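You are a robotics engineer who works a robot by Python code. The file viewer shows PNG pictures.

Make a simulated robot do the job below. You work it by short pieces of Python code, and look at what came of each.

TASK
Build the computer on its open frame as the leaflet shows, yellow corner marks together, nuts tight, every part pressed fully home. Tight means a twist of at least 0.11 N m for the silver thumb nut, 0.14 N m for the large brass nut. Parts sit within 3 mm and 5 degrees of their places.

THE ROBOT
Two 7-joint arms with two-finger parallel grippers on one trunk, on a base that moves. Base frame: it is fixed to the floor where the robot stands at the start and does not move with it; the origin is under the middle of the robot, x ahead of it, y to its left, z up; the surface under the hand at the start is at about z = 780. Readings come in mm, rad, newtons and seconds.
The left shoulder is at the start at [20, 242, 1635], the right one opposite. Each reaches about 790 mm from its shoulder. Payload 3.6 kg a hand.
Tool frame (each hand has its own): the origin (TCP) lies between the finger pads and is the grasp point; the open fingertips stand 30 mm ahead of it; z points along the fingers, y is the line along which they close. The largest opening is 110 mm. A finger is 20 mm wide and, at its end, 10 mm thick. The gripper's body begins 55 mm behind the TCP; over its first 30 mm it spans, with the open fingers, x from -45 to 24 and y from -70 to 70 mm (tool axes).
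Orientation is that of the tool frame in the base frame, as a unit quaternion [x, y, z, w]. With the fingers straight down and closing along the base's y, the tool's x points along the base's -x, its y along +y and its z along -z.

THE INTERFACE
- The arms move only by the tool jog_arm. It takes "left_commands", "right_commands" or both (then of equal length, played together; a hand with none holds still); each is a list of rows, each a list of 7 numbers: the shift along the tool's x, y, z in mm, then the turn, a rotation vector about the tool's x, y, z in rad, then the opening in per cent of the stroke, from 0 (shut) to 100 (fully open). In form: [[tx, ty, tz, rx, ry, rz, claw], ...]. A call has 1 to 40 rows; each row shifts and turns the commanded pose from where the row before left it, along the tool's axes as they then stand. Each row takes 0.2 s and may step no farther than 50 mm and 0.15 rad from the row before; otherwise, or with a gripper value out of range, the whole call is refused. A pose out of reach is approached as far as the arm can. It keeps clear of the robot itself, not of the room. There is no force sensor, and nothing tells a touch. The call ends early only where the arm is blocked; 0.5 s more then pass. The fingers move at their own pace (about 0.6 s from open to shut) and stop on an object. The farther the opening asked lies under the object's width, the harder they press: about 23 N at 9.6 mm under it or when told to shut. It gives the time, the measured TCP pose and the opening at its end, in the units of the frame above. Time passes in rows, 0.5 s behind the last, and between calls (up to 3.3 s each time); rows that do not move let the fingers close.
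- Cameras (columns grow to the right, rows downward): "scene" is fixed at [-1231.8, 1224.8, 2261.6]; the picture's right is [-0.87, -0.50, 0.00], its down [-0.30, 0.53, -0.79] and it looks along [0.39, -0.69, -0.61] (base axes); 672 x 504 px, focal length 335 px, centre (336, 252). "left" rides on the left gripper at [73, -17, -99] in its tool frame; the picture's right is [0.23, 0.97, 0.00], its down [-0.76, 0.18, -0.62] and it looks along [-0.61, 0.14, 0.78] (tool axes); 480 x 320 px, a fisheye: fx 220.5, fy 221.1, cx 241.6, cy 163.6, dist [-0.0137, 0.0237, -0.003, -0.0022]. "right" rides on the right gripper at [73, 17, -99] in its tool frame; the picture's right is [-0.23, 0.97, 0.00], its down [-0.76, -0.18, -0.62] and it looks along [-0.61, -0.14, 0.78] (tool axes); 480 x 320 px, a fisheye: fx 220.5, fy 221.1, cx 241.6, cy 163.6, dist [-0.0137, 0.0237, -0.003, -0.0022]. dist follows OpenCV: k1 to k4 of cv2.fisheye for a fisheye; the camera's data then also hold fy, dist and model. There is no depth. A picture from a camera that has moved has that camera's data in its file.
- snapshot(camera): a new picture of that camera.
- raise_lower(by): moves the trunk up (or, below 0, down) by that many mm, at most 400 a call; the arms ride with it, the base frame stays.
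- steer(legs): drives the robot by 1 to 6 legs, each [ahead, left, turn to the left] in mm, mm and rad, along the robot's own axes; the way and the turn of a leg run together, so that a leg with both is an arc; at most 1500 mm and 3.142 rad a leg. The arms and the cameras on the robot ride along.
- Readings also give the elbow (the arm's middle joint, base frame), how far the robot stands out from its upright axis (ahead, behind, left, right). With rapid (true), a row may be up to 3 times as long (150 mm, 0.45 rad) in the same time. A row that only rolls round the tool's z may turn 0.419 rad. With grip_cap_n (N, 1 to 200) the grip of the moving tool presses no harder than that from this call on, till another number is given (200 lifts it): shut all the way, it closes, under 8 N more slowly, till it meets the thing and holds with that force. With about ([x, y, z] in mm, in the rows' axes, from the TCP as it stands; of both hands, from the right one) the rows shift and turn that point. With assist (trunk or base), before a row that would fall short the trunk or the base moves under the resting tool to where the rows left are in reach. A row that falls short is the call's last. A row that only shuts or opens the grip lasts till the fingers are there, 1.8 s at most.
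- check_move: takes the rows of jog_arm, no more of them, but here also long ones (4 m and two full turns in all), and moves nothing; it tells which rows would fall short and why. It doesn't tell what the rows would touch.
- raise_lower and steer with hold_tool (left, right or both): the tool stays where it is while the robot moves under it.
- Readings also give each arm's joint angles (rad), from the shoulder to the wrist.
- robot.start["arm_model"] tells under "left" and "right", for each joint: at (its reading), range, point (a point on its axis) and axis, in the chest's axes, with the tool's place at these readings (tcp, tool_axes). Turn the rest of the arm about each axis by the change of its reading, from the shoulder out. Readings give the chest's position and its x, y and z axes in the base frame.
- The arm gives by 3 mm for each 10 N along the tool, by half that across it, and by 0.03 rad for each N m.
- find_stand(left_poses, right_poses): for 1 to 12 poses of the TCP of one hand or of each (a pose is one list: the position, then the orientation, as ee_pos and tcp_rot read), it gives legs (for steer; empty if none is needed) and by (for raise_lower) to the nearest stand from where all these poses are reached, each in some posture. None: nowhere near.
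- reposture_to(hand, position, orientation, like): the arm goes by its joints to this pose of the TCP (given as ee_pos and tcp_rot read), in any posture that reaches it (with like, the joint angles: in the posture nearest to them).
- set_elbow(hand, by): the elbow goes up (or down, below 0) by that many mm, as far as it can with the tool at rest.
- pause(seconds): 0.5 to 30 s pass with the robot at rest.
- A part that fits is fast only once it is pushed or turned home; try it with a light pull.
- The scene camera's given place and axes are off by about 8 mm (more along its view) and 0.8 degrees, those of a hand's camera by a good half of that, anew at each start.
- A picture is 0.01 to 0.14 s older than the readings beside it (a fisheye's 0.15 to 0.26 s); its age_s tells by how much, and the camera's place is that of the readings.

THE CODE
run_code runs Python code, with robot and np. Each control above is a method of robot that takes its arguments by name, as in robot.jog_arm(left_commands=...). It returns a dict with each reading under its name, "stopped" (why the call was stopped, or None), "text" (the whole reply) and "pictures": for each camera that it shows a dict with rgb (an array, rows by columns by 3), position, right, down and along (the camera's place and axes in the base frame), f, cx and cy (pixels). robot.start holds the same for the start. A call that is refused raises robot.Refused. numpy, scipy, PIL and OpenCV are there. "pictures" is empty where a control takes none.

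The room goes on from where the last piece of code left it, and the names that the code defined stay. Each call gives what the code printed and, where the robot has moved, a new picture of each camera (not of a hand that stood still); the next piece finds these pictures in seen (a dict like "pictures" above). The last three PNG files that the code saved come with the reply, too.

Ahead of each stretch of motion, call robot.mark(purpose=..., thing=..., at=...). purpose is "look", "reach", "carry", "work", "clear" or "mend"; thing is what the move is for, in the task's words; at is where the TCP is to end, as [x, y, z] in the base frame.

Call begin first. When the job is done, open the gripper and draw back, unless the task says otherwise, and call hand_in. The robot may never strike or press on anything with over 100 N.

Request:
begin()

```text
The code runs in /workdir/runs/start0.
clock: 0.0
left_ee_pos: [396.2, 112.9, 1158.9]
left_tcp_rot: [0.001, 1.0, 0.0, 0.0]
left_finger_gap: 110.3
left_joint angles: [0.239, -0.099, -0.298, 1.443, 0.696, -2.103, 1.03]
left_elbow: [120.0, 204.4, 1342.6]
right_ee_pos: [358.3, -204.2, 1114.6]
right_tcp_rot: [0.0, 1.0, -0.001, 0.0]
right_finger_gap: 110.1
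right_joint angles: [0.07, -0.012, -0.106, 1.532, 0.634, -1.957, 0.747]
right_elbow: [72.2, -236.2, 1325.5]
trunk travel left (down, up): [-748.0, 15.0]
robot x, y, heading: [1.7, 0.1, -0.002]
stands out: [454.0, 270.0, 300.0, 296.0]
chest position: [1.2, 0.4, 1634.7]
chest axes: [[1.0, 0.0, 0.0001], [0.0, 1.0, 0.0], [-0.0001, 0.0, 1.0]]
at 0 s; pictures: scene, right, left
```

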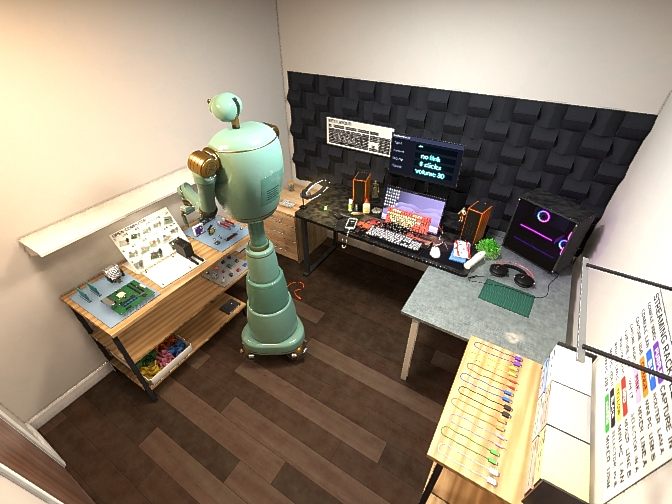

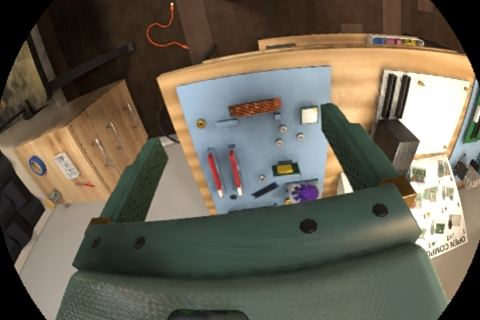

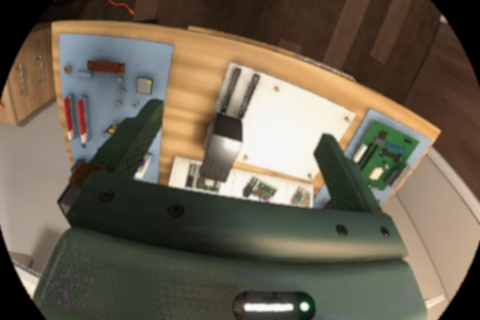

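```python
from PIL import Image
import cv2, os
print(os.getcwd())
S=robot.start
print(S.keys())
print(S['text'])
for k,p in S['pictures'].items():
    print(k,{a:b for a,b in p.items() if a!='rgb'})
print(S['arm_model'])
def up(rgb,box,s,name):
    im=Image.fromarray(rgb).crop(box)
    im=im.resize((int(im.width*s),int(im.height*s)),Image.LANCZOS); im.save(name)
up(S['pictures']['scene']['rgb'],(50,170,280,350),5,'a.png')
up(S['pictures']['right']['rgb'],(140,30,480,270),4,'b.png')
up(S['pictures']['left']['rgb'],(40,10,450,230),3.5,'c.png')
```

```text
/workdir/runs/start0
dict_keys(['stopped', 'text', 'clock', 'left_ee_pos', 'left_tcp_rot', 'left_finger_gap', 'left_joint angles', 'left_elbow', 'right_ee_pos', 'right_tcp_rot', 'right_finger_gap', 'right_joint angles', 'right_elbow', 'trunk travel left (down, up)', 'robot x, y, heading', 'stands out', 'chest position', 'chest axes', 'pictures', 'arm_model'])
clock: 0.0
left_ee_pos: [396.2, 112.9, 1158.9]
left_tcp_rot: [0.001, 1.0, 0.0, 0.0]
left_finger_gap: 110.3
left_joint angles: [0.239, -0.099, -0.298, 1.443, 0.696, -2.103, 1.03]
left_elbow: [120.0, 204.4, 1342.6]
right_ee_pos: [358.3, -204.2, 1114.6]
right_tcp_rot: [0.0, 1.0, -0.001, 0.0]
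right_finger_gap: 110.1
right_joint angles: [0.07, -0.012, -0.106, 1.532, 0.634, -1.957, 0.747]
right_elbow: [72.2, -236.2, 1325.5]
trunk travel left (down, up): [-748.0, 15.0]
robot x, y, heading: [1.7, 0.1, -0.002]
stands out: [454.0, 270.0, 300.0, 296.0]
chest position: [1.2, 0.4, 1634.7]
chest axes: [[1.0, 0.0, 0.0001], [0.0, 1.0, 0.0], [-0.0001, 0.0, 1.0]]
scene {'position': array([-1231.8,  1224.8,  2261.6]), 'right': array([-0.8688, -0.4952,  0.    ]), 'down': array([-0.3041,  0.5334, -0.7893]), 'along': array([ 0.3909, -0.6857, -0.614 ]), 'f': 334.6, 'cx': 336.0, 'cy': 252.0, 'age_s': 0.032}
right {'position': array([ 284.3, -186.6, 1214. ]), 'right': array([ 0.2268,  0.974 , -0.    ]), 'down': array([ 0.7612, -0.1773,  0.6239]), 'along': array([ 0.6076, -0.1415, -0.7815]), 'f': 220.5, 'cx': 241.6, 'cy': 163.6, 'fy': 221.1, 'dist': array([-0.0137,  0.0237, -0.003 , -0.0022]), 'model': 'fisheye', 'age_s': 0.182}
left {'position': array([ 323.2,   97.1, 1257.7]), 'right': array([-2.258e-01,  9.742e-01, -2.000e-04]), 'down': array([0.7611, 0.1766, 0.6241]), 'along': array([ 0.6081,  0.1407, -0.7813]), 'f': 220.5, 'cx': 241.6, 'cy': 163.6, 'fy': 221.1, 'dist': array([-0.0137,  0.0237, -0.003 , -0.0022]), 'model': 'fisheye', 'age_s': 0.221}
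{'left': {'at': [0.23841, -0.09913, -0.29915, 1.44409, 0.69621, -2.10277, 1.02957], 'range': [[-1.15192, 2.96706], [-0.40143, 2.56563], [-2.56563, 2.56563], [0.03491, 2.51327], [-2.86234, 2.86234], [-2.86234, 2.86234], [-3.00197, 3.00197]], 'point': [[19.5, 173.7, 0.3], [19.5, 241.8, 0.2], [41.6, 232.5, -90.3], [119.8, 202.3, -294.0], [210.2, 172.6, -310.9], [395.1, 113.2, -285.5], [395.1, 113.2, -340.5]], 'axis': [[0.0, -1.0, 0.0], [0.9717, 0.0, 0.2364], [-0.2352, 0.099, 0.9669], [-0.3087, -0.9509, 0.0223], [-0.944, 0.3034, -0.13], [-0.7421, -0.4461, 0.5003], [0.0002, -0.0001, 1.0]], 'slides': [False, False, False, False, False, False, False], 'tcp': [395.0, 113.2, -475.5], 'tool_axes': [[-1.0, 0.0001, 0.0002], [0.0001, 1.0, 0.0001], [-0.0002, 0.0001, -1.0]]}, 'right': {'at': [0.06894, -0.01292, -0.10699, 1.53222, 0.63338, -1.95617, 0.74613], 'range': [[-1.15192, 2.96706], [-0.40143, 2.56563], [-2.56563, 2.56563], [0.03491, 2.51327], [-2.86234, 2.86234], [-2.86234, 2.86234], [-3.00197, 3.00197]], 'point': [[19.5, -173.6, 0.3], [19.5, -241.7, 0.3], [26.0, -240.4, -93.1], [70.0, -234.5, -308.9], [162.5, -224.4, -335.1], [357.1, -203.4, -328.9], [357.1, -203.4, -383.9]], 'axis': [[0.0, -1.0, 0.0], [-0.9976, 0.0, -0.0692], [0.0692, 0.013, -0.9975], [0.1074, -0.9942, -0.0055], [0.9937, 0.1072, 0.0316], [0.5878, -0.6358, -0.5002], [0.0, 0.0, -1.0]], 'slides': [False, False, False, False, False, False, False], 'tcp': [357.1, -203.4, -518.9], 'tool_axes': [[-1.0, -0.0001, 0.0], [-0.0001, 1.0, 0.0], [0.0, 0.0, -1.0]]}}
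at 0 s; pictures: a.png, b.png, c.png
```

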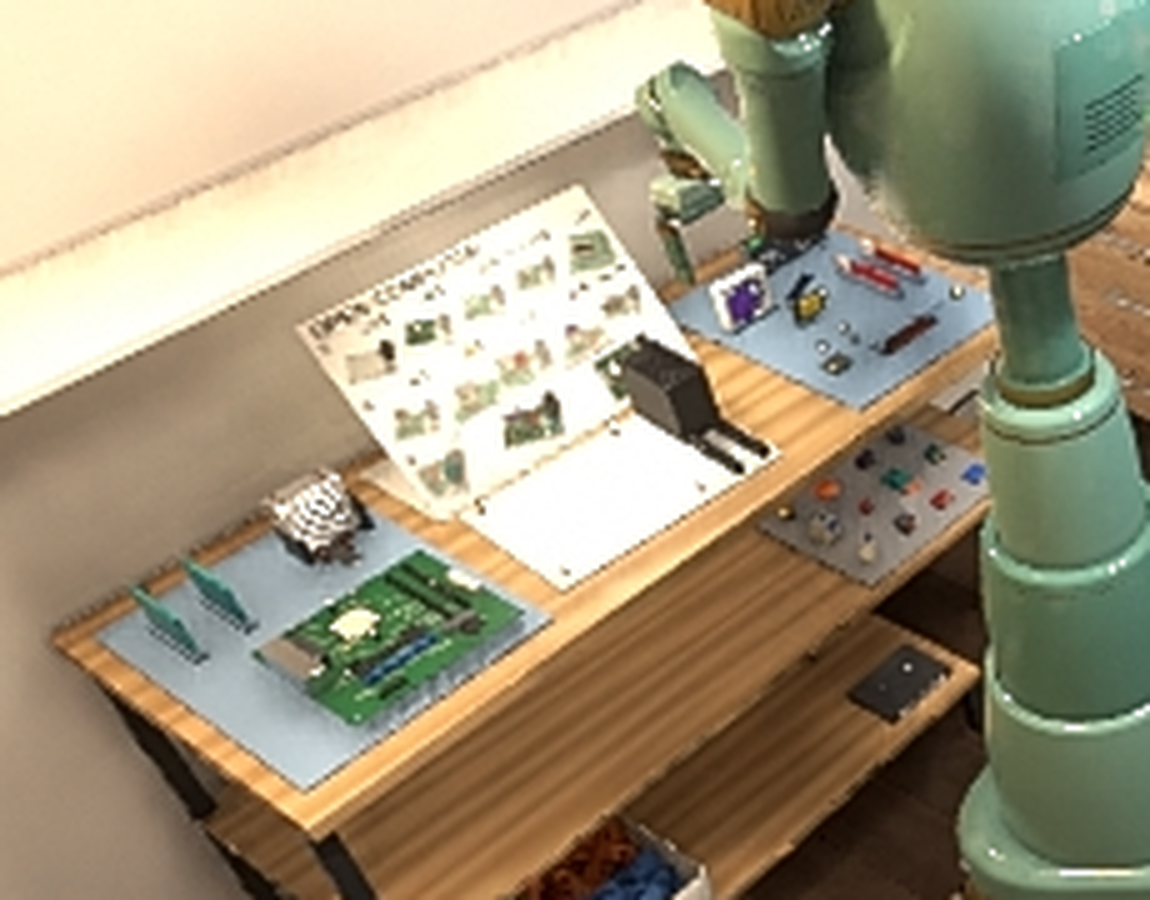

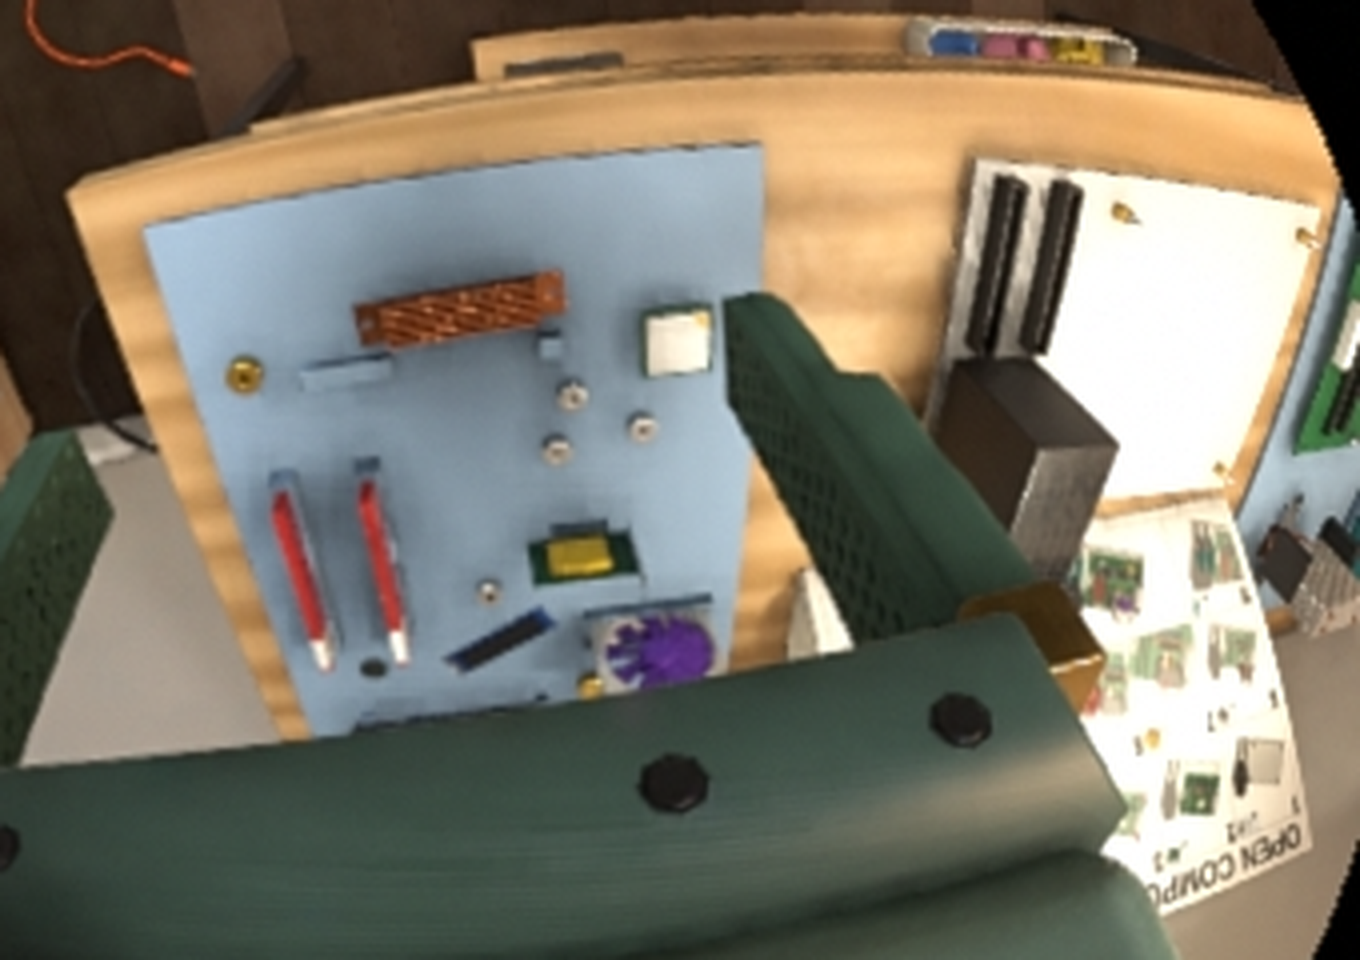

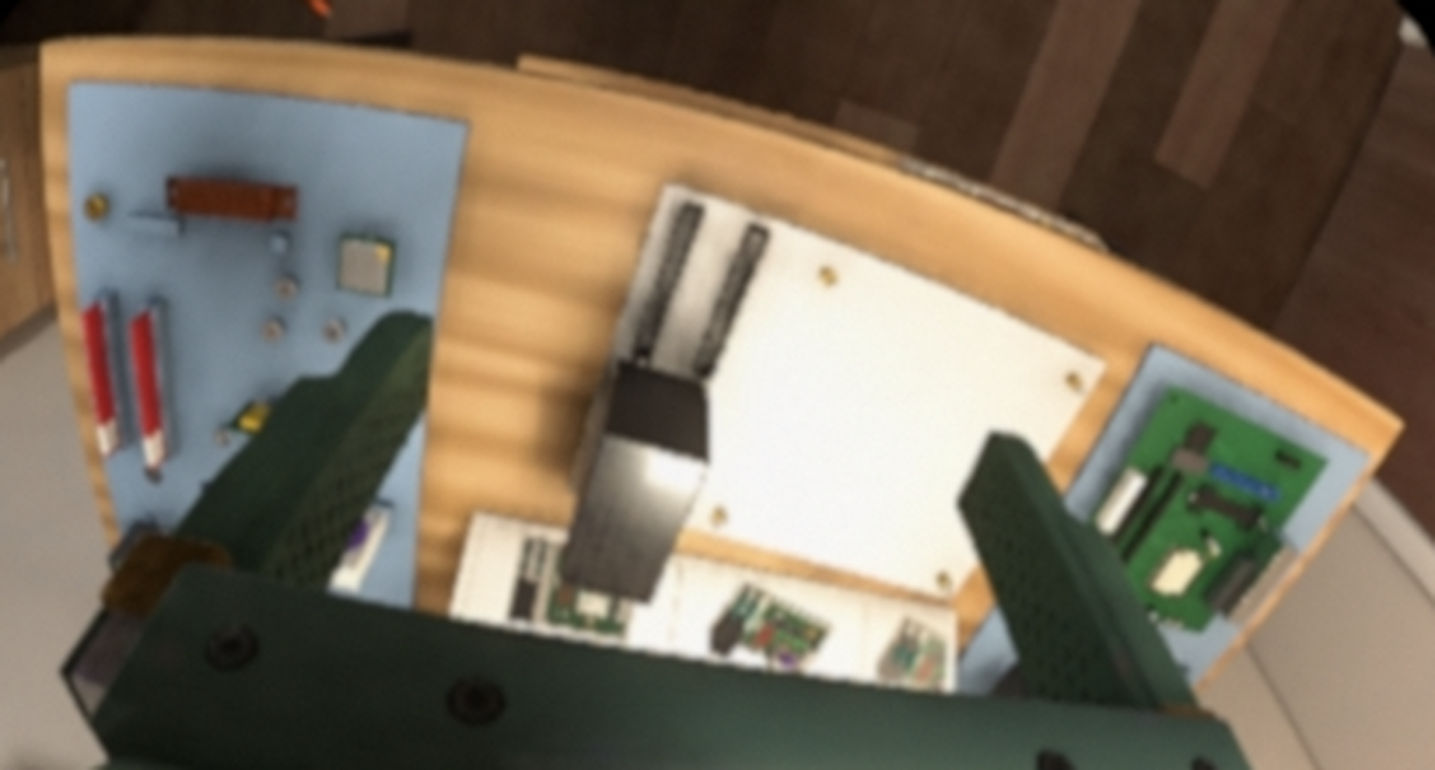

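```python
import numpy as np, cv2, json, pickle
from scipy.spatial.transform import Rotation as Rot
np.set_printoptions(precision=3,suppress=True,linewidth=160)
def camR(p): return np.stack([p['right'],p['down'],p['along']],1).astype(float)
def proj(p,X):
    X=np.asarray(X,float); sh=X.shape[:-1]; X=X.reshape(-1,3)
    c=(X-p['position'])@camR(p)
    if p.get('model')=='fisheye':
        r=np.hypot(c[:,0],c[:,1])+1e-12; th=np.arctan2(r,c[:,2]); k=p['dist']
        td=th*(1+k[0]*th**2+k[1]*th**4+k[2]*th**6+k[3]*th**8)
        u=p['f']*td*c[:,0]/r+p['cx']; v=p['fy']*td*c[:,1]/r+p['cy']
        bad=th>1.5; u[bad]=-999; v[bad]=-999
    else:
        u=p['f']*c[:,0]/c[:,2]+p['cx']; v=p['f']*c[:,1]/c[:,2]+p['cy']
    return np.stack([u,v],1).reshape(*sh,2)
def ray(p,uv):
    u,v=uv
    if p.get('model')=='fisheye':
        x=(u-p['cx'])/p['f']; y=(v-p['cy'])/p['fy']; td=np.hypot(x,y)+1e-12; k=p['dist']; th=td
        for _ in range(20): th=td/(1+k[0]*th**2+k[1]*th**4+k[2]*th**6+k[3]*th**8)
        d=np.array([np.sin(th)*x/td,np.sin(th)*y/td,np.cos(th)])
    else:
        d=np.array([(u-p['cx'])/p['f'],(v-p['cy'])/p['f'],1]); d/=np.linalg.norm(d)
    return camR(p)@d
def onz(p,uv,z):
    d=ray(p,uv); return p['position']+d*(z-p['position'][2])/d[2]
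def tri(obs):
    A=np.zeros((3,3));b=np.zeros(3)
    for p,uv in obs:
        d=ray(p,uv);M=np.eye(3)-np.outer(d,d);A+=M;b+=M@p['position']
    X=np.linalg.solve(A,b)
    return X,[np.round(proj(p,X)-np.array(uv),1) for p,uv in obs]
def ortho(p,x0,x1,y0,y1,z,s=2.0,name=None,grid=50,interp=cv2.INTER_CUBIC):
    # up = +x, left = +y
    xs=x1-(np.arange(int((x1-x0)*s))+.5)/s; ys=y1-(np.arange(int((y1-y0)*s))+.5)/s
    X,Y=np.meshgrid(xs,ys,indexing='ij')
    uv=proj(p,np.stack([X,Y,np.full_like(X,z)],-1)).astype(np.float32)
    im=cv2.remap(p['rgb'],uv[...,0],uv[...,1],interp)
    im=np.ascontiguousarray(im)
    if grid:
        for x in np.arange(np.ceil(x0/grid)*grid,x1,grid):
            r=int((x1-x)*s); cv2.line(im,(0,r),(10,r),(255,0,255),1); cv2.putText(im,f'{x:.0f}',(12,r+4),0,.42,(255,0,255),1)
            for y in np.arange(np.ceil(y0/grid)*grid,y1,grid):
                c=int((y1-y)*s); cv2.drawMarker(im,(c,r),(255,0,255),cv2.MARKER_CROSS,5,1)
        for y in np.arange(np.ceil(y0/grid)*grid,y1,grid):
            c=int((y1-y)*s); cv2.line(im,(c,0),(c,10),(255,0,255),1); cv2.putText(im,f'{y:.0f}',(c-14,22),0,.42,(255,0,255),1)
    if name: Image.fromarray(im).save(name)
    return im
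P0=S['pictures']
ortho(P0['right'],200,800,-600,300,780,1.6,'a.png')
ortho(P0['left'],200,800,-500,800,780,1.15,'b.png')
ortho(P0['scene'],200,800,-600,900,780,1.0,'c.png',100)
```

```text
at 0 s; pictures: a.png, b.png, c.png
```

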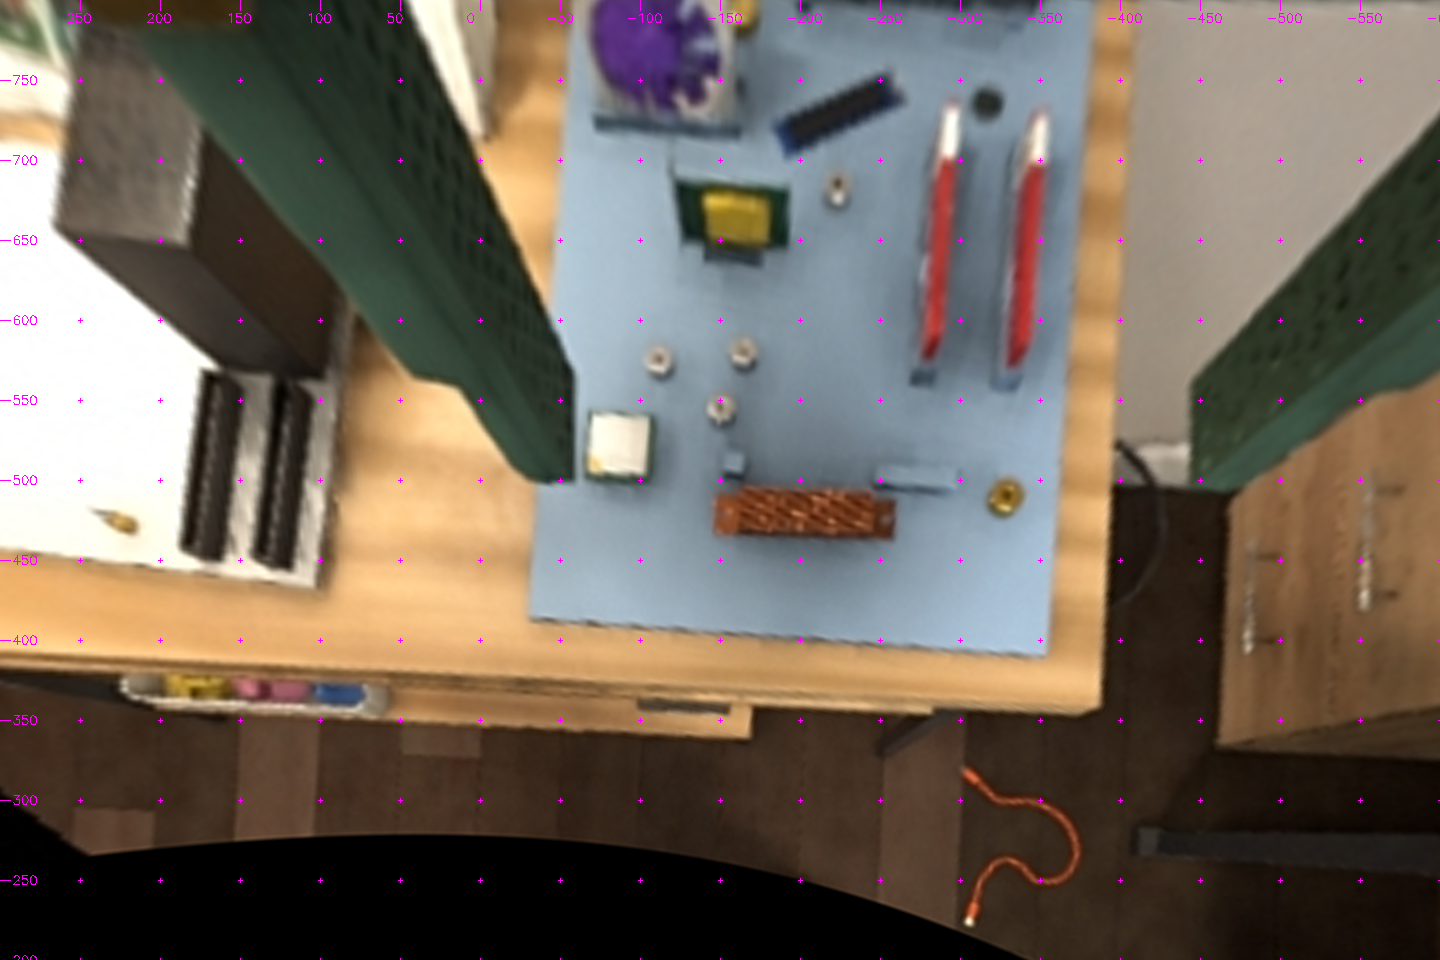

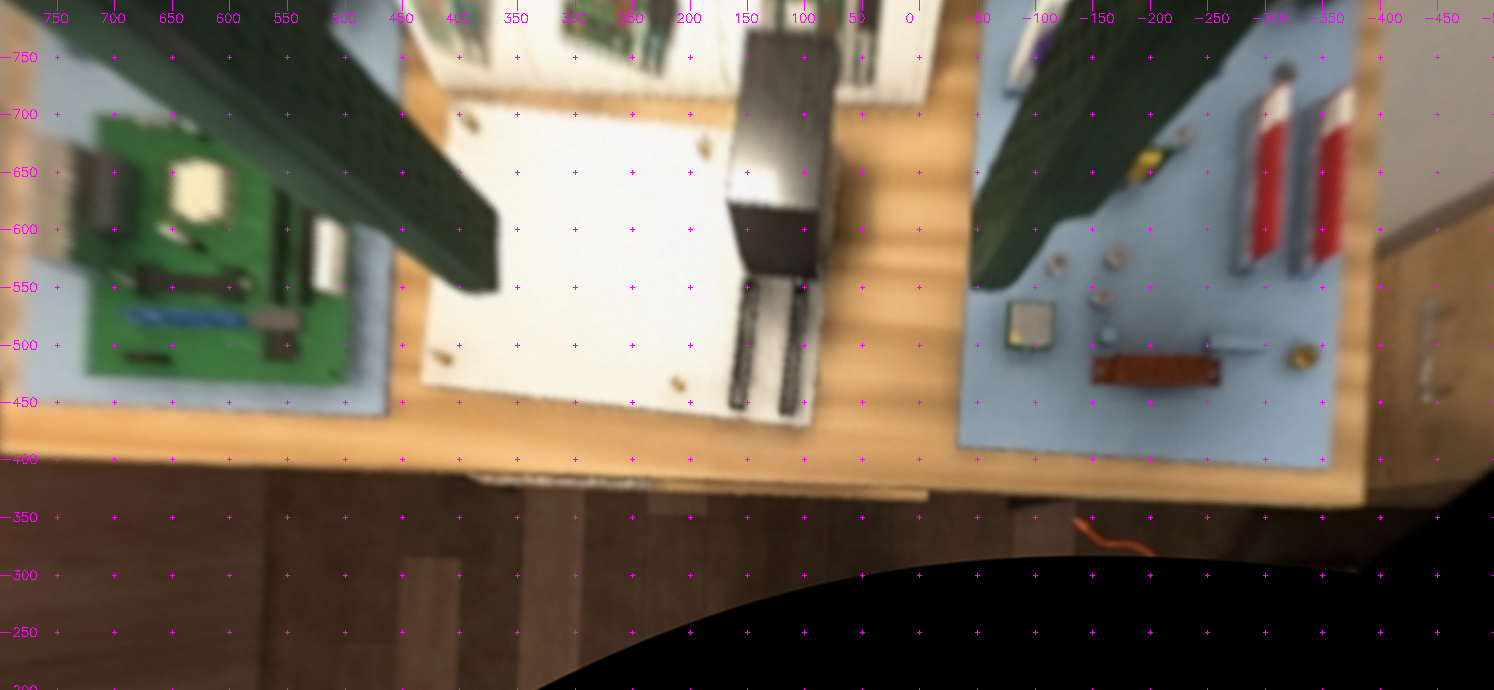

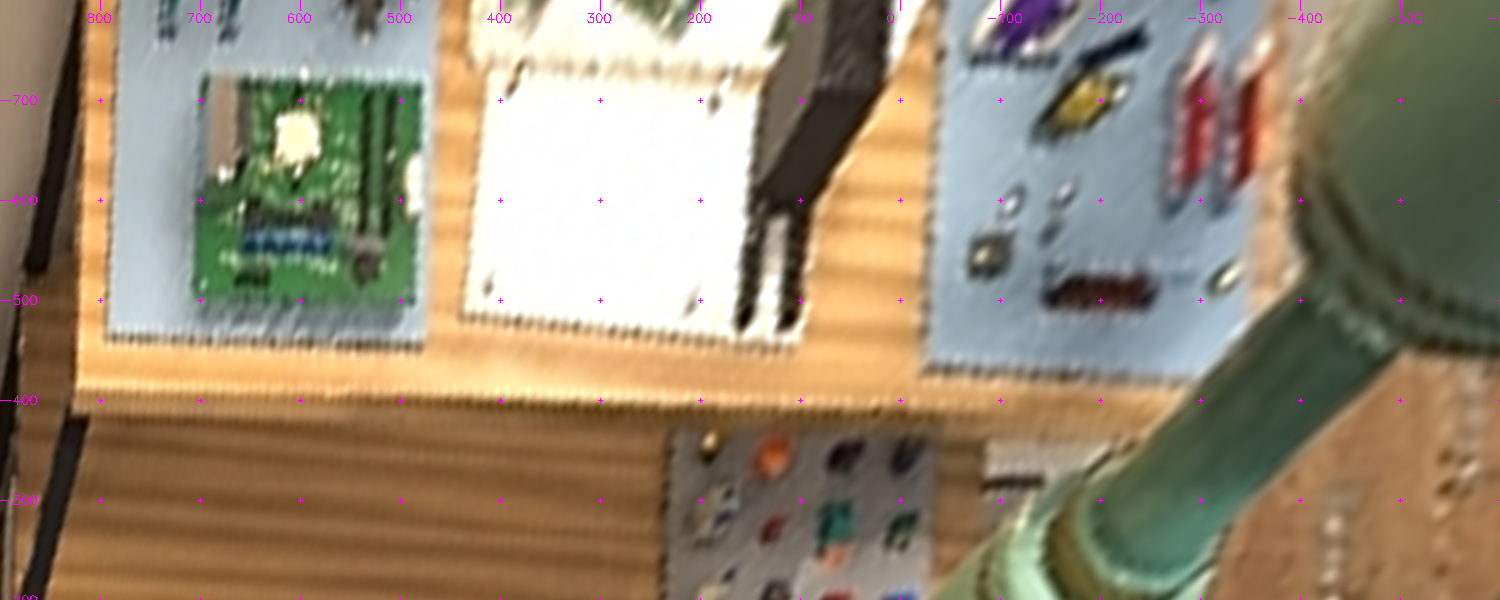

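```python
sc,r0,l0=P0['scene'],P0['right'],P0['left']
print(tri([(sc,(109.4,234)),(r0,(467,242))]))
print(tri([(sc,(138,274)),(r0,(446,155)),(l0,(40+955/3.5,10+605/3.5))]))
# PSU top corner
print(tri([(r0,(140+1116/4,30+443/4)),(l0,(40+708/3.5,10+461/3.5))]))
print(tri([(r0,(140+1032/4,30+446/4)),(l0,(40+607/3.5,10+434/3.5))]))
# mat corners
print(tri([(r0,(140+762/4,30+144/4)),(l0,(40+468/3.5,10+122/3.5))]))
print(tri([(r0,(140+146/4,30+229/4)),(l0,(40+70/3.5,10+84/3.5))]))
print(tri([(r0,(140+975/4,30+157/4)),(l0,(40+668/3.5,10+185/3.5))]))
help(robot.jog_arm)
print([a for a in dir(robot) if not a.startswith('_')])
```

```text
(array([ 892.145,  416.299, 1044.338]), [array([-0.2, -0.3]), array([-0.1, -0.5])])
(array([736.651, 426.355, 776.655]), [array([0.6, 0.2]), array([-0.6, -2.3]), array([0.2, 3.6])])
(array([560.566, 152.108, 887.229]), [array([ 0.1, -1.5]), array([-0.7,  1.5])])
(array([557.56 ,  92.71 , 881.441]), [array([ 0.1, -0.9]), array([-0.4,  0.9])])
(array([412.138, -30.903, 783.712]), [array([ 0. , -0.5]), array([-0.2,  0.4])])
(array([ 393.464, -352.   ,  780.076]), [array([-0. ,  0.5]), array([ 0.1, -0.4])])
(array([429.595,  98.218, 788.007]), [array([ 0. , -0.1]), array([-0.1,  0.1])])
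Help on function call in module __main__:

call(**given)

['Refused', 'start']
at 0 s; pictures: none, as the robot has not moved
```

```python
def Rdown(yaw=0,pitch=0,roll=0):
    # fingers down; yaw about base z; pitch>0 tilts fingers toward (yawed) +x ; roll>0 tilts fingers toward (yawed) +y
    R0=np.array([[-1,0,0],[0,1,0],[0,0,-1.]])
    return Rot.from_euler('z',yaw,degrees=True).as_matrix()@Rot.from_euler('x',roll,degrees=True).as_matrix()@Rot.from_euler('y',-pitch,degrees=True).as_matrix()@R0
def pose(p,R): return [float(a) for a in p]+[float(a) for a in Rot.from_matrix(R).as_quat()]
print(Rdown(0,40))
for nm,kw in [('leaf',dict(right_poses=[pose((720,190,1000),Rdown(0,40))])),
  ('frame',dict(right_poses=[pose((690,400,810),Rdown()),pose((460,200,810),Rdown())],left_poses=[pose((690,400,810),Rdown()),pose((460,200,810),Rdown())])),
  ('far',dict(right_poses=[pose((820,-250,810),Rdown())])),
  ('farL',dict(left_poses=[pose((820,700,810),Rdown())])),
  ('all',dict(left_poses=[pose((820,700,830),Rdown()),pose((690,400,810),Rdown())],right_poses=[pose((800,-250,810),Rdown()),pose((690,400,810),Rdown())])),
  ]:
    try:
        r=robot.find_stand(**kw); print(nm,r)
    except Exception as e: print(nm,e)
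```

```text
[[-0.766  0.     0.643]
 [ 0.     1.     0.   ]
 [-0.643  0.    -0.766]]
leaf {'stopped': None, 'text': 'legs: [[150.0, 150.0, 0.0]]\nby: -500.0', 'legs': [[150.0, 150.0, 0.0]], 'by': -500.0, 'pictures': {}}
frame {'stopped': None, 'text': 'legs: [[150.0, 450.0, 0.0], [0.0, 0.0, -0.262]]\nby: -600.0', 'legs': [[150.0, 450.0, 0.0], [0.0, 0.0, -0.262]], 'by': -600.0, 'pictures': {}}
far {'stopped': None, 'text': 'legs: [[150.0, 0.0, 0.0], [0.0, 0.0, 0.262]]\nby: -600.0', 'legs': [[150.0, 0.0, 0.0], [0.0, 0.0, 0.262]], 'by': -600.0, 'pictures': {}}
farL {'stopped': None, 'text': 'legs: [[150.0, 450.0, 0.0], [0.0, 0.0, -0.262]]\nby: -600.0', 'legs': [[150.0, 450.0, 0.0], [0.0, 0.0, -0.262]], 'by': -600.0, 'pictures': {}}
all {'stopped': None, 'text': 'legs: None\nby: None', 'legs': None, 'by': None, 'pictures': {}}
at 0 s; pictures: scene
```

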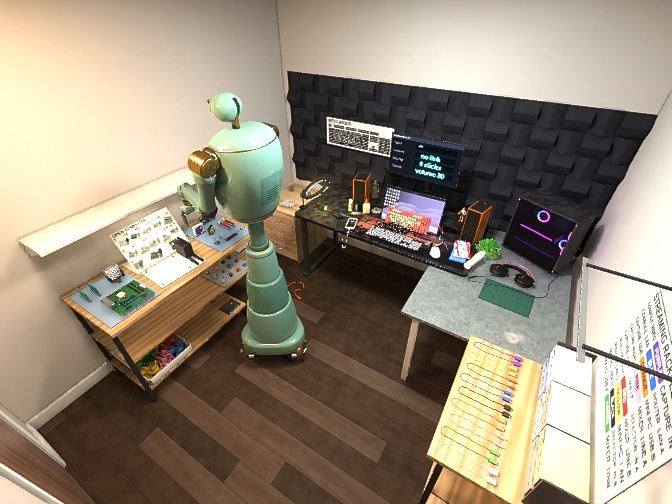

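```python
im=sc['rgb'].copy()
s=5; box=(120,220,340,420)
I=np.array(Image.fromarray(im).crop(box).resize(((box[2]-box[0])*s,(box[3]-box[1])*s),Image.LANCZOS))
def dl(I,p,pts,box,s,col=(255,0,255),closed=False):
    uv=(proj(p,np.array(pts,float))+.5-np.array(box[:2]))*s
    cv2.polylines(I,[uv.astype(np.int32)],closed,col,1)
dl(I,sc,[(270*np.cos(a),270*np.sin(a),0) for a in np.linspace(0,6.283,60)],box,s)
dl(I,sc,[(200*np.cos(a),200*np.sin(a),0) for a in np.linspace(0,6.283,60)],box,s,(255,255,0))
dl(I,sc,[(360,-390,0),(402,820,0)],box,s,(0,255,255))
Image.fromarray(I).save('a.png')
```

```text
at 0 s; pictures: a.png
```

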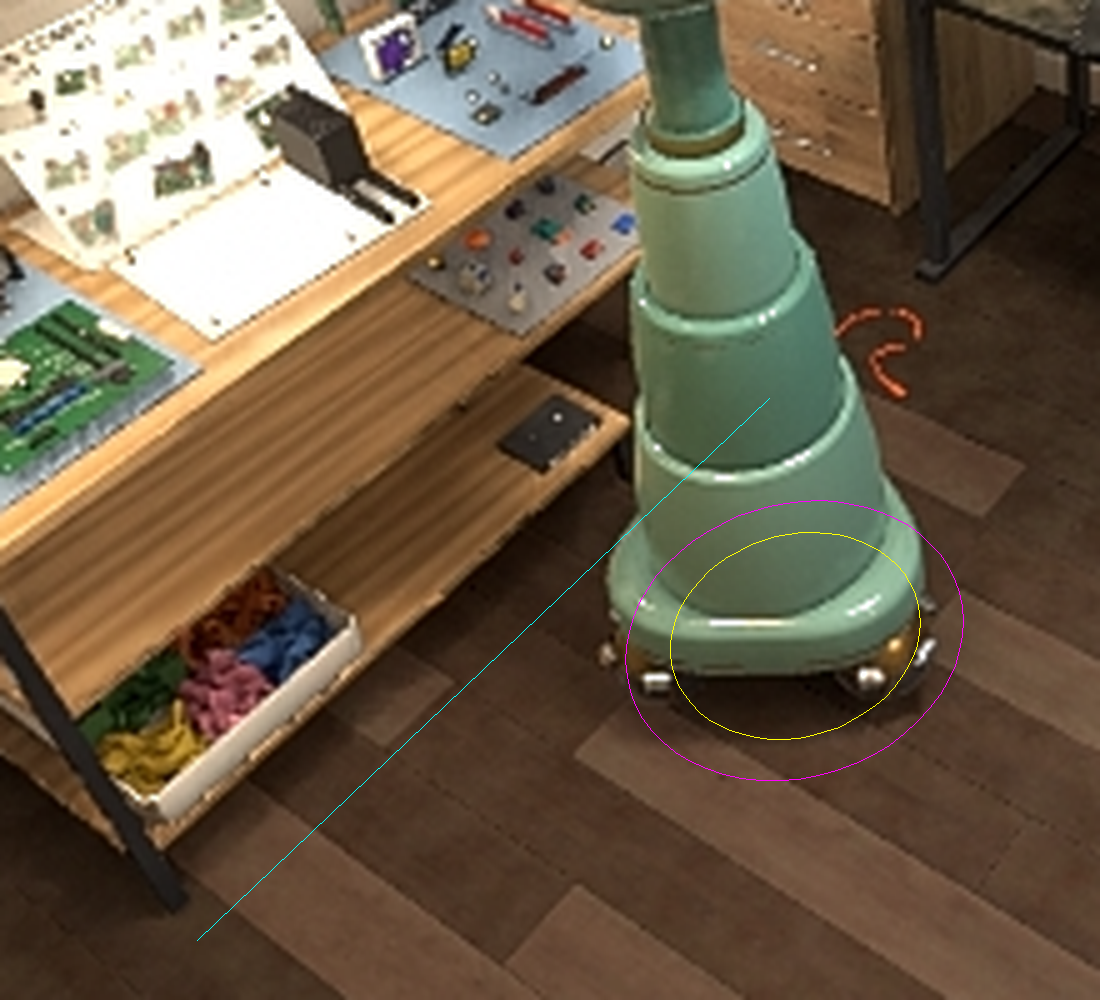

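```python
from scipy.optimize import least_squares
AM=S['arm_model']
def fk(hand,q,full=False):
    m=AM[hand]; R=np.eye(3); t=np.zeros(3); pts=[]; axs=[]
    for i in range(7):
        a=np.array(m['axis'][i]);a=a/np.linalg.norm(a); p=np.array(m['point'][i])
        pts.append(R@p+t); axs.append(R@a)
        Ri=Rot.from_rotvec(a*(q[i]-m['at'][i])).as_matrix()
        t=R@(p-Ri@p)+t; R=R@Ri
    P=R@np.array(m['tcp'])+t; Rt=R@np.array(m['tool_axes']).T
    return (P,Rt,np.array(pts),np.array(axs)) if full else (P,Rt)
def ik(hand,P,R,q0=None,it=60):
    m=AM[hand]; q=np.array(m['at'] if q0 is None else q0,float); lo,hi=np.array(m['range']).T
    for _ in range(it):
        p,Rt,pts,axs=fk(hand,q,True)
        e=np.r_[(P-p)/300,Rot.from_matrix(R@Rt.T).as_rotvec()]
        if np.linalg.norm(e)<1e-3: return q,True,pts[3]
        J=np.vstack([np.cross(axs,p-pts).T/300,axs.T])
        free=np.ones(7)
        for k in range(3):
            Jf=J*free
            dq=Jf.T@np.linalg.solve(Jf@Jf.T+1e-3*np.eye(6),e)
            bad=((q<=lo+.021)&(dq<0))|((q>=hi-.021)&(dq>0))
            if not bad.any(): break
            free[bad]=0
        n=np.abs(dq).max()
        if n>.3: dq*=.3/n
        q=np.clip(q+dq,lo+.02,hi-.02)
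    return q,False,pts[3]
for hz in (1335,1235,1135):
  for z in (800,950):
    print('shoulder z',hz,'tcp z',z)
    for x in (800,750,700,650,600,550,500,450):
        print(x,''.join('#' if ik('right',np.array([x-150,y,z-hz]),Rdown())[1] else '.' for y in range(300,-701,-50)))
```

```text
shoulder z 1335 tcp z 800
800 .....................
750 .....................
700 .....................
650 .........#####.......
600 ......##########.....
550 .....#############...
500 ....###############..
450 ....###############..
shoulder z 1335 tcp z 950
800 .....................
750 .....................
700 .......#########.....
650 .....############....
600 ....###############..
550 ...#################.
500 ...##################
450 ...##################
shoulder z 1235 tcp z 800
800 .....................
750 .....................
700 ........######.......
650 ......###########....
600 .....#############...
550 ....###############..
500 ...#################.
450 ...##################
shoulder z 1235 tcp z 950
800 .....................
750 .........#####.......
700 ......###########....
650 ....##############...
600 ....##......########.
550 ...##........#######.
500 ...##.........#######
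450 ...#...........######
shoulder z 1135 tcp z 800
800 .....................
750 ..........###........
700 ......##########.....
650 .....#############...
600 ....###############..
550 ...####.....########.
500 ...##........########
450 ...#..........#######
shoulder z 1135 tcp z 950
800 .....................
750 ........#######......
700 ......##...######....
650 ....##.......######..
600 ....##........######.
550 ....##........#######
500 ...###.........######
450 ...##..........######
at 0 s; pictures: none, as the robot has not moved
```

```python
from scipy.spatial.transform import Slerp
ST={'last':S}
LOG=[]   # all pictures with poses
def cur(hand,r=None):
    r=r or ST['last']; return np.array(r[hand+'_ee_pos'],float),Rot.from_quat(r[hand+'_tcp_rot']).as_matrix()
CMD={h:list(cur(h))+[100.] for h in('left','right')}
def keep(r,tag=''):
    ST['last']=r
    for k,p in r.get('pictures',{}).items():
        if k!='scene':
            p=dict(p); p['cam']=k; p['tcp'],p['Rt']=cur(k,r); p['gap']=r[k+'_finger_gap']; p['tag']=tag; p['id']=len(LOG); LOG.append(p)
def show(r=None):
    r=r or ST['last']
    for h in('left','right'):
        p,R=cur(h,r); print(h,p,'cmd-meas',CMD[h][0]-p,np.degrees(Rot.from_matrix(CMD[h][1]@R.T).as_rotvec()).round(2),'gap',r[h+'_finger_gap'],'q',r[h+'_joint angles'],'elb',r[h+'_elbow'])
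    print('base',r['robot x, y, heading'],'chest',r['chest position'],r['chest axes'][0],'stopped',r['stopped'],'t',r['clock'])
def sync(*hands):
    for h in hands or ('left','right'):
        p,R=cur(h); CMD[h][0]=p; CMD[h][1]=R
def path(start,wps,v=45.,w=.13,ease=True,n=None):
    """start,wps: (P,R,grip). returns list of sampled poses; passes through the waypoints"""
    pts=[start]+wps; out=[]
    cost=[max(np.linalg.norm(np.array(b[0])-a[0])/v,Rot.from_matrix(b[1]@a[1].T).magnitude()/w,1e-6) for a,b in zip(pts[:-1],pts[1:])]
    for i,(a,b) in enumerate(zip(pts[:-1],pts[1:])):
        k=max(1,int(np.ceil(cost[i])))
        if n is not None and len(wps)==1: k=max(k,n-(2 if ease and n>3 else 0))
        wts=[1.]*k
        if ease and cost[i]>1.0:
            if i==0: wts=[.45]+wts
            if i==len(wps)-1: wts=wts+[.45]
        ts=np.cumsum(wts)/np.sum(wts); rv=Rot.from_matrix(a[1].T@b[1]).as_rotvec()
        for t in ts:
            out.append((np.array(a[0],float)*(1-t)+np.array(b[0],float)*t,a[1]@Rot.from_rotvec(rv*t).as_matrix(),a[2]*(1-t)+b[2]*t))
    return out
def torows(start,poses):
    rows=[];P,R=start[0],start[1]
    for p,r,g in poses:
        rows.append([float(a) for a in np.r_[R.T@(p-P),Rot.from_matrix(R.T@r).as_rotvec(),np.clip(g,0,100)]]); P,R=p,r
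    return rows
def wp(hand,lst):
    out=[];P,R,g=CMD[hand]
    for w_ in lst:
        P=np.array(w_[0],float) if w_[0] is not None else P
        if len(w_)>1 and w_[1] is not None: R=w_[1]
        if len(w_)>2 and w_[2] is not None: g=w_[2]
        out.append((P,R,g))
    return out
def play(ps,check=False,tag='',**kw):
    n=max(len(v) for v in ps.values())
    for h in ps: ps[h]=ps[h]+[ps[h][-1]]*(n-len(ps[h]))
    if check:
        r=robot.check_move(**{h+'_commands':torows(CMD[h],ps[h])[:40] for h in ps}); print(r['text']); return r
    for i in range(0,n,40):
        r=robot.jog_arm(**{h+'_commands':torows(CMD[h],ps[h][i:i+40]) for h in ps},**kw)
        for h in ps: CMD[h]=list(ps[h][i:i+40][-1])
        keep(r,tag)
        if r['stopped']: print('STOPPED',r['text']); break
    return r
def go(left=None,right=None,v=45.,w=.13,check=False,ease=True,tag='',**kw):
    ps={h:path(CMD[h],wp(h,l),v,w,ease) for h,l in(('left',left),('right',right)) if l}
    return play(ps,check,tag,**kw)
robot.mark(purpose='look',thing='leaflet',at=[720,200,1000])
r=robot.steer(legs=[[135,280,0]]); keep(r); sync(); show()
print(r['text'])
```

```text
left [ 529.9  393.2 1159.6] cmd-meas [0. 0. 0.] [0. 0. 0.] gap 110.3 q [0.264, -0.031, -0.386, 1.443, 0.787, -2.1, 1.107] elb [262.6, 500.1, 1339.6]
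right [ 492.8   77.1 1115.6] cmd-meas [0. 0. 0.] [0. 0. 0.] gap 110.1 q [0.07, -0.012, -0.108, 1.529, 0.632, -1.953, 0.745] elb [205.2, 46.8, 1324.4]
base [136.7, 279.6, -0.001] chest [134.9, 282.5, 1633.8] [1.0, -0.0015, -0.0003] stopped None t 3.2
clock: 3.2
left_ee_pos: [529.9, 393.2, 1159.6]
left_tcp_rot: [0.001, 1.0, 0.0, -0.001]
left_finger_gap: 110.3
left_joint angles: [0.264, -0.031, -0.386, 1.443, 0.787, -2.1, 1.107]
left_elbow: [262.6, 500.1, 1339.6]
right_ee_pos: [492.8, 77.1, 1115.6]
right_tcp_rot: [0.001, 1.0, -0.001, 0.0]
right_finger_gap: 110.1
right_joint angles: [0.07, -0.012, -0.108, 1.529, 0.632, -1.953, 0.745]
right_elbow: [205.2, 46.8, 1324.4]
trunk travel left (down, up): [-749.0, 14.0]
robot x, y, heading: [136.7, 279.6, -0.001]
stands out: [454.0, 320.0, 300.0, 300.0]
chest position: [134.9, 282.5, 1633.8]
chest axes: [[1.0, -0.0015, -0.0003], [0.0015, 1.0, -0.001], [0.0003, 0.001, 1.0]]
at 3 s; pictures: scene, right, left
```

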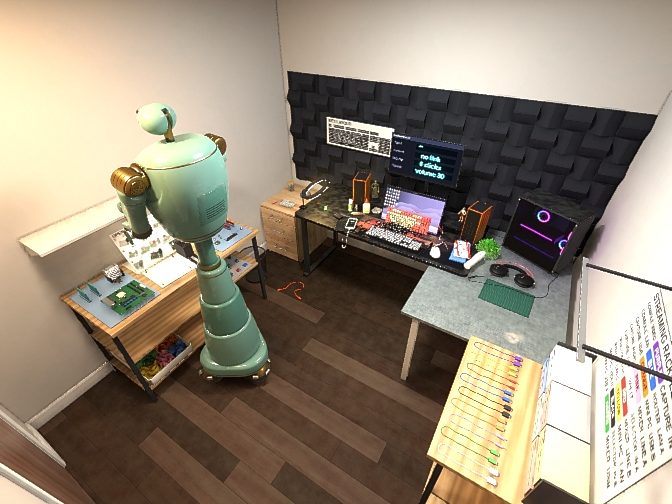

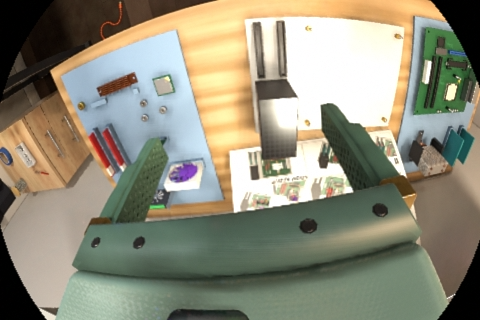

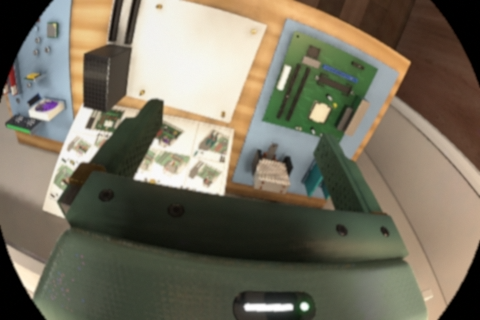

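```python
def snap(cam,tag=''):
    r=robot.snapshot(camera=cam)
    p=dict(r['pictures'][cam])
    if cam!='scene':
        rr=r if (cam+'_ee_pos') in r else ST['last']
        p['cam']=cam; p['tcp'],p['Rt']=cur(cam,rr); p['gap']=rr[cam+'_finger_gap']; p['tag']=tag; p['id']=len(LOG); LOG.append(p)
    return p
for k in('right','left'):
    p=dict(P0[k]); p['cam']=k; p['tcp'],p['Rt']=cur(k,S); p['gap']=110.; p['tag']='start'; p['id']=len(LOG); LOG.append(p)
r1=snap('right','stand'); l1=snap('left','stand')
print(robot.snapshot(camera='right').keys())
r=robot.raise_lower(by=-165); keep(r); sync(); show()
go(right=[((640,150,1010),Rdown(0,25)),((715,190,1000),Rdown(0,42))],check=True)
```

```text
dict_keys(['stopped', 'text', 'taken', 'pictures'])
left [529.3 391.6 994.9] cmd-meas [0. 0. 0.] [0. 0. 0.] gap 110.3 q [0.264, -0.03, -0.386, 1.454, 0.787, -2.101, 1.108] elb [264.4, 501.0, 1176.7]
right [491.7  73.4 950.7] cmd-meas [0. 0. 0.] [0. 0. 0.] gap 110.1 q [0.068, -0.012, -0.108, 1.541, 0.632, -1.953, 0.747] elb [202.3, 44.8, 1160.8]
base [136.6, 279.3, -0.001] chest [137.0, 278.5, 1471.4] [1.0, -0.0015, -0.0091] stopped None t 5.8
every row is in reach
at 6 s; pictures: scene, right, left
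```

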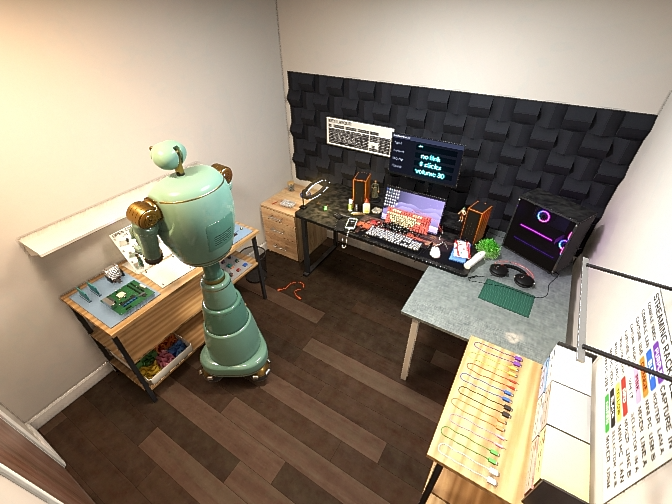

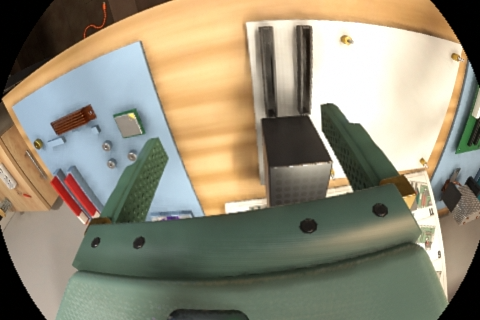

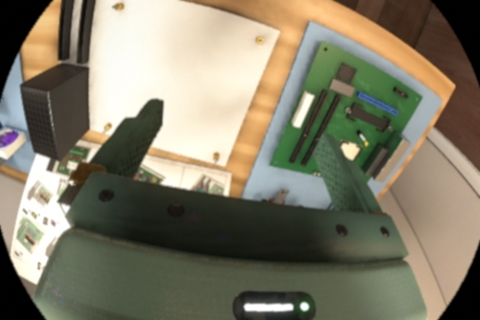

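```python
r2=snap('right','low'); l2=snap('left','low')
go(right=[((620,145,1005),Rdown(0,24)),((715,190,1000),Rdown(0,42))]); show()
r3=snap('right','leaf1')
def planeview(p,O,U,V,w,h,s,name=None,interp=cv2.INTER_CUBIC):
    a=(np.arange(int(w*s))+.5)/s; b=(np.arange(int(h*s))+.5)/s
    A,B=np.meshgrid(a,b)
    X=np.array(O,float)+A[...,None]*np.array(U,float)+B[...,None]*np.array(V,float)
    uv=proj(p,X).astype(np.float32)
    im=cv2.remap(p['rgb'],uv[...,0],uv[...,1],interp)
    if name: Image.fromarray(im).save(name)
    return im
LO=np.array([892.,416,1044]); LU=np.array([-0.035,-1,0]); LU/=np.linalg.norm(LU); LV=np.array([735-892,426-416+-4.5,778-1044.]); LV/=np.linalg.norm(LV)
planeview(r3,LO-15*LU-15*LV,LU,LV,470,340,3,'a.png')
```

```text
left [529.5 391.6 994.4] cmd-meas [-0.2  0.   0.5] [0. 0. 0.] gap 110.3 q [0.262, -0.03, -0.386, 1.454, 0.787, -2.101, 1.108] elb [262.8, 500.6, 1177.3]
right [ 714.4  192.2 1001.9] cmd-meas [ 0.6 -2.2 -1.9] [-0.02 -0.06 -0.25] gap 110.1 q [0.515, -0.094, -0.463, 0.927, -0.019, -0.908, 0.855] elb [326.1, 81.3, 1214.4]
base [136.6, 279.3, -0.001] chest [137.3, 278.6, 1471.3] [1.0, -0.0016, -0.0093] stopped None t 8.0
at 8 s; pictures: scene, right, a.png
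```

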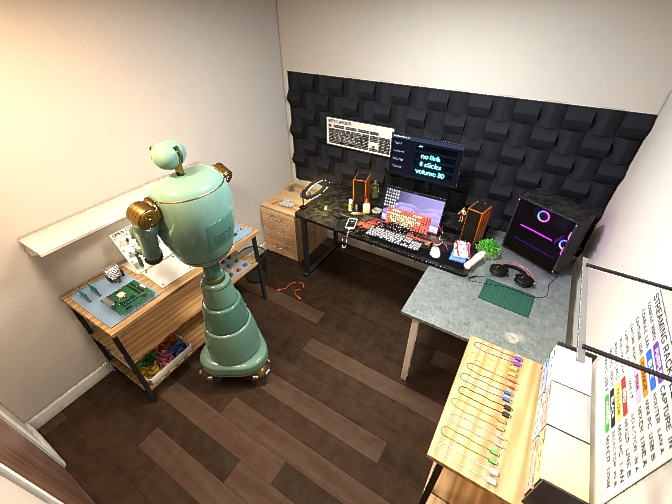

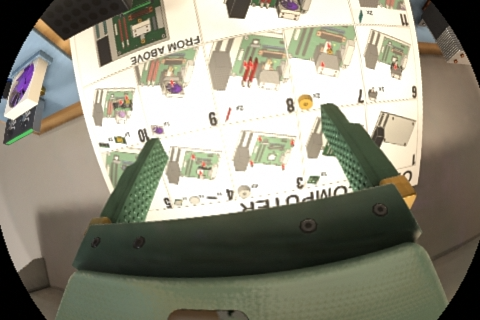

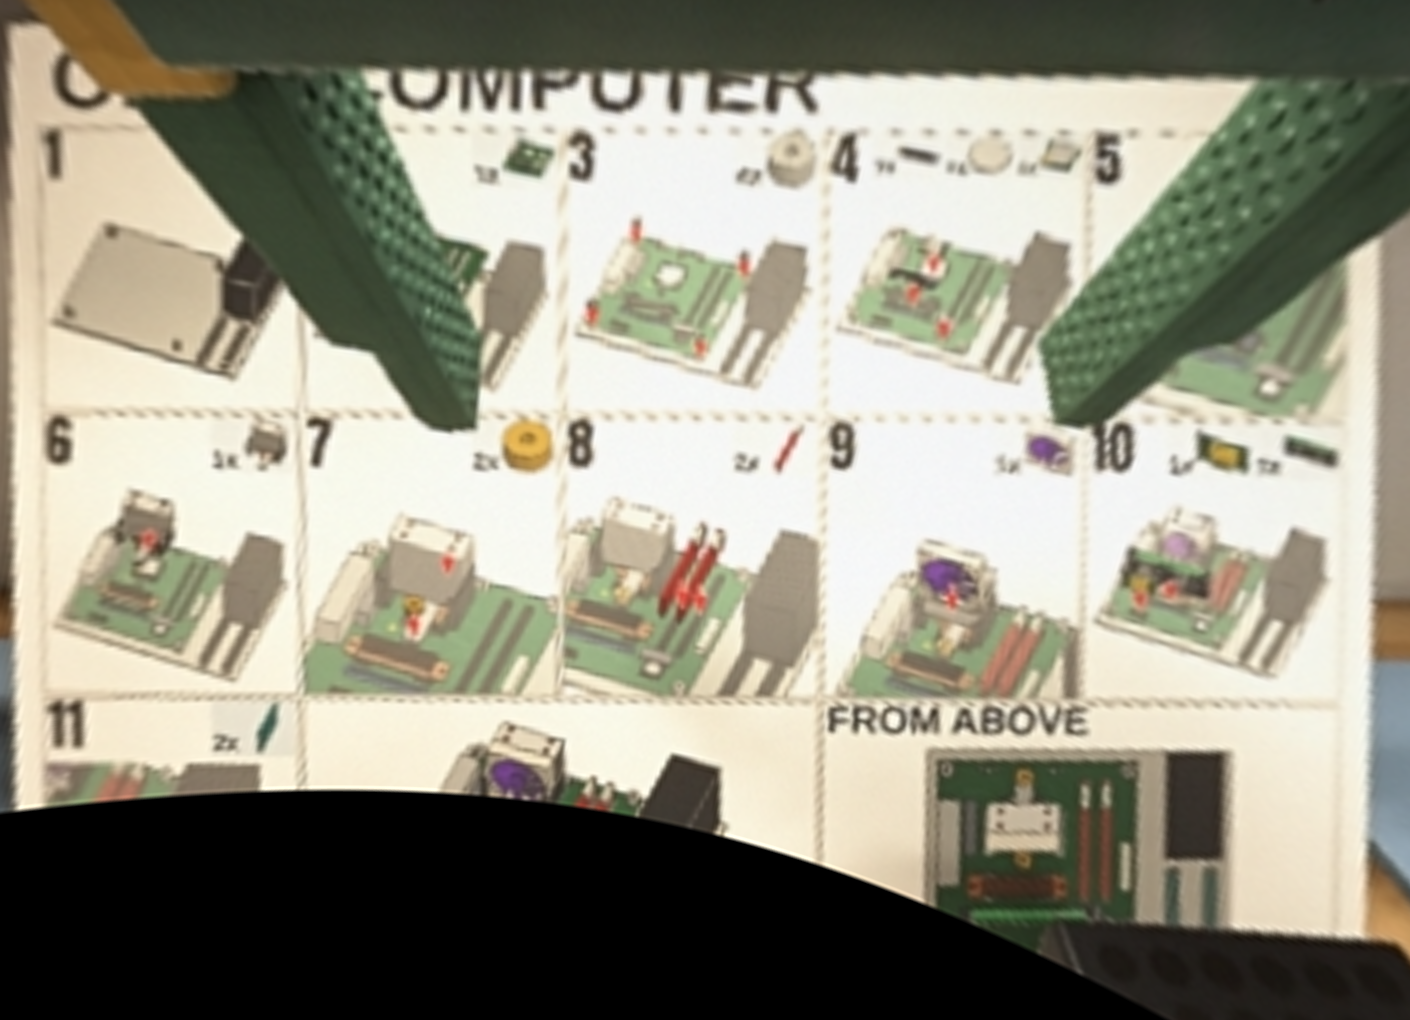

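```python
planeview(r1,LO-15*LU-15*LV,LU,LV,470,340,2.5,'a.png')
planeview(l1,LO-15*LU-15*LV,LU,LV,470,340,2.5,'b.png')
planeview(r3,LO+150*LU+15*LV,LU,LV,200,110,7,'c.png')
```

```text
at 8 s; pictures: a.png, b.png, c.png
```

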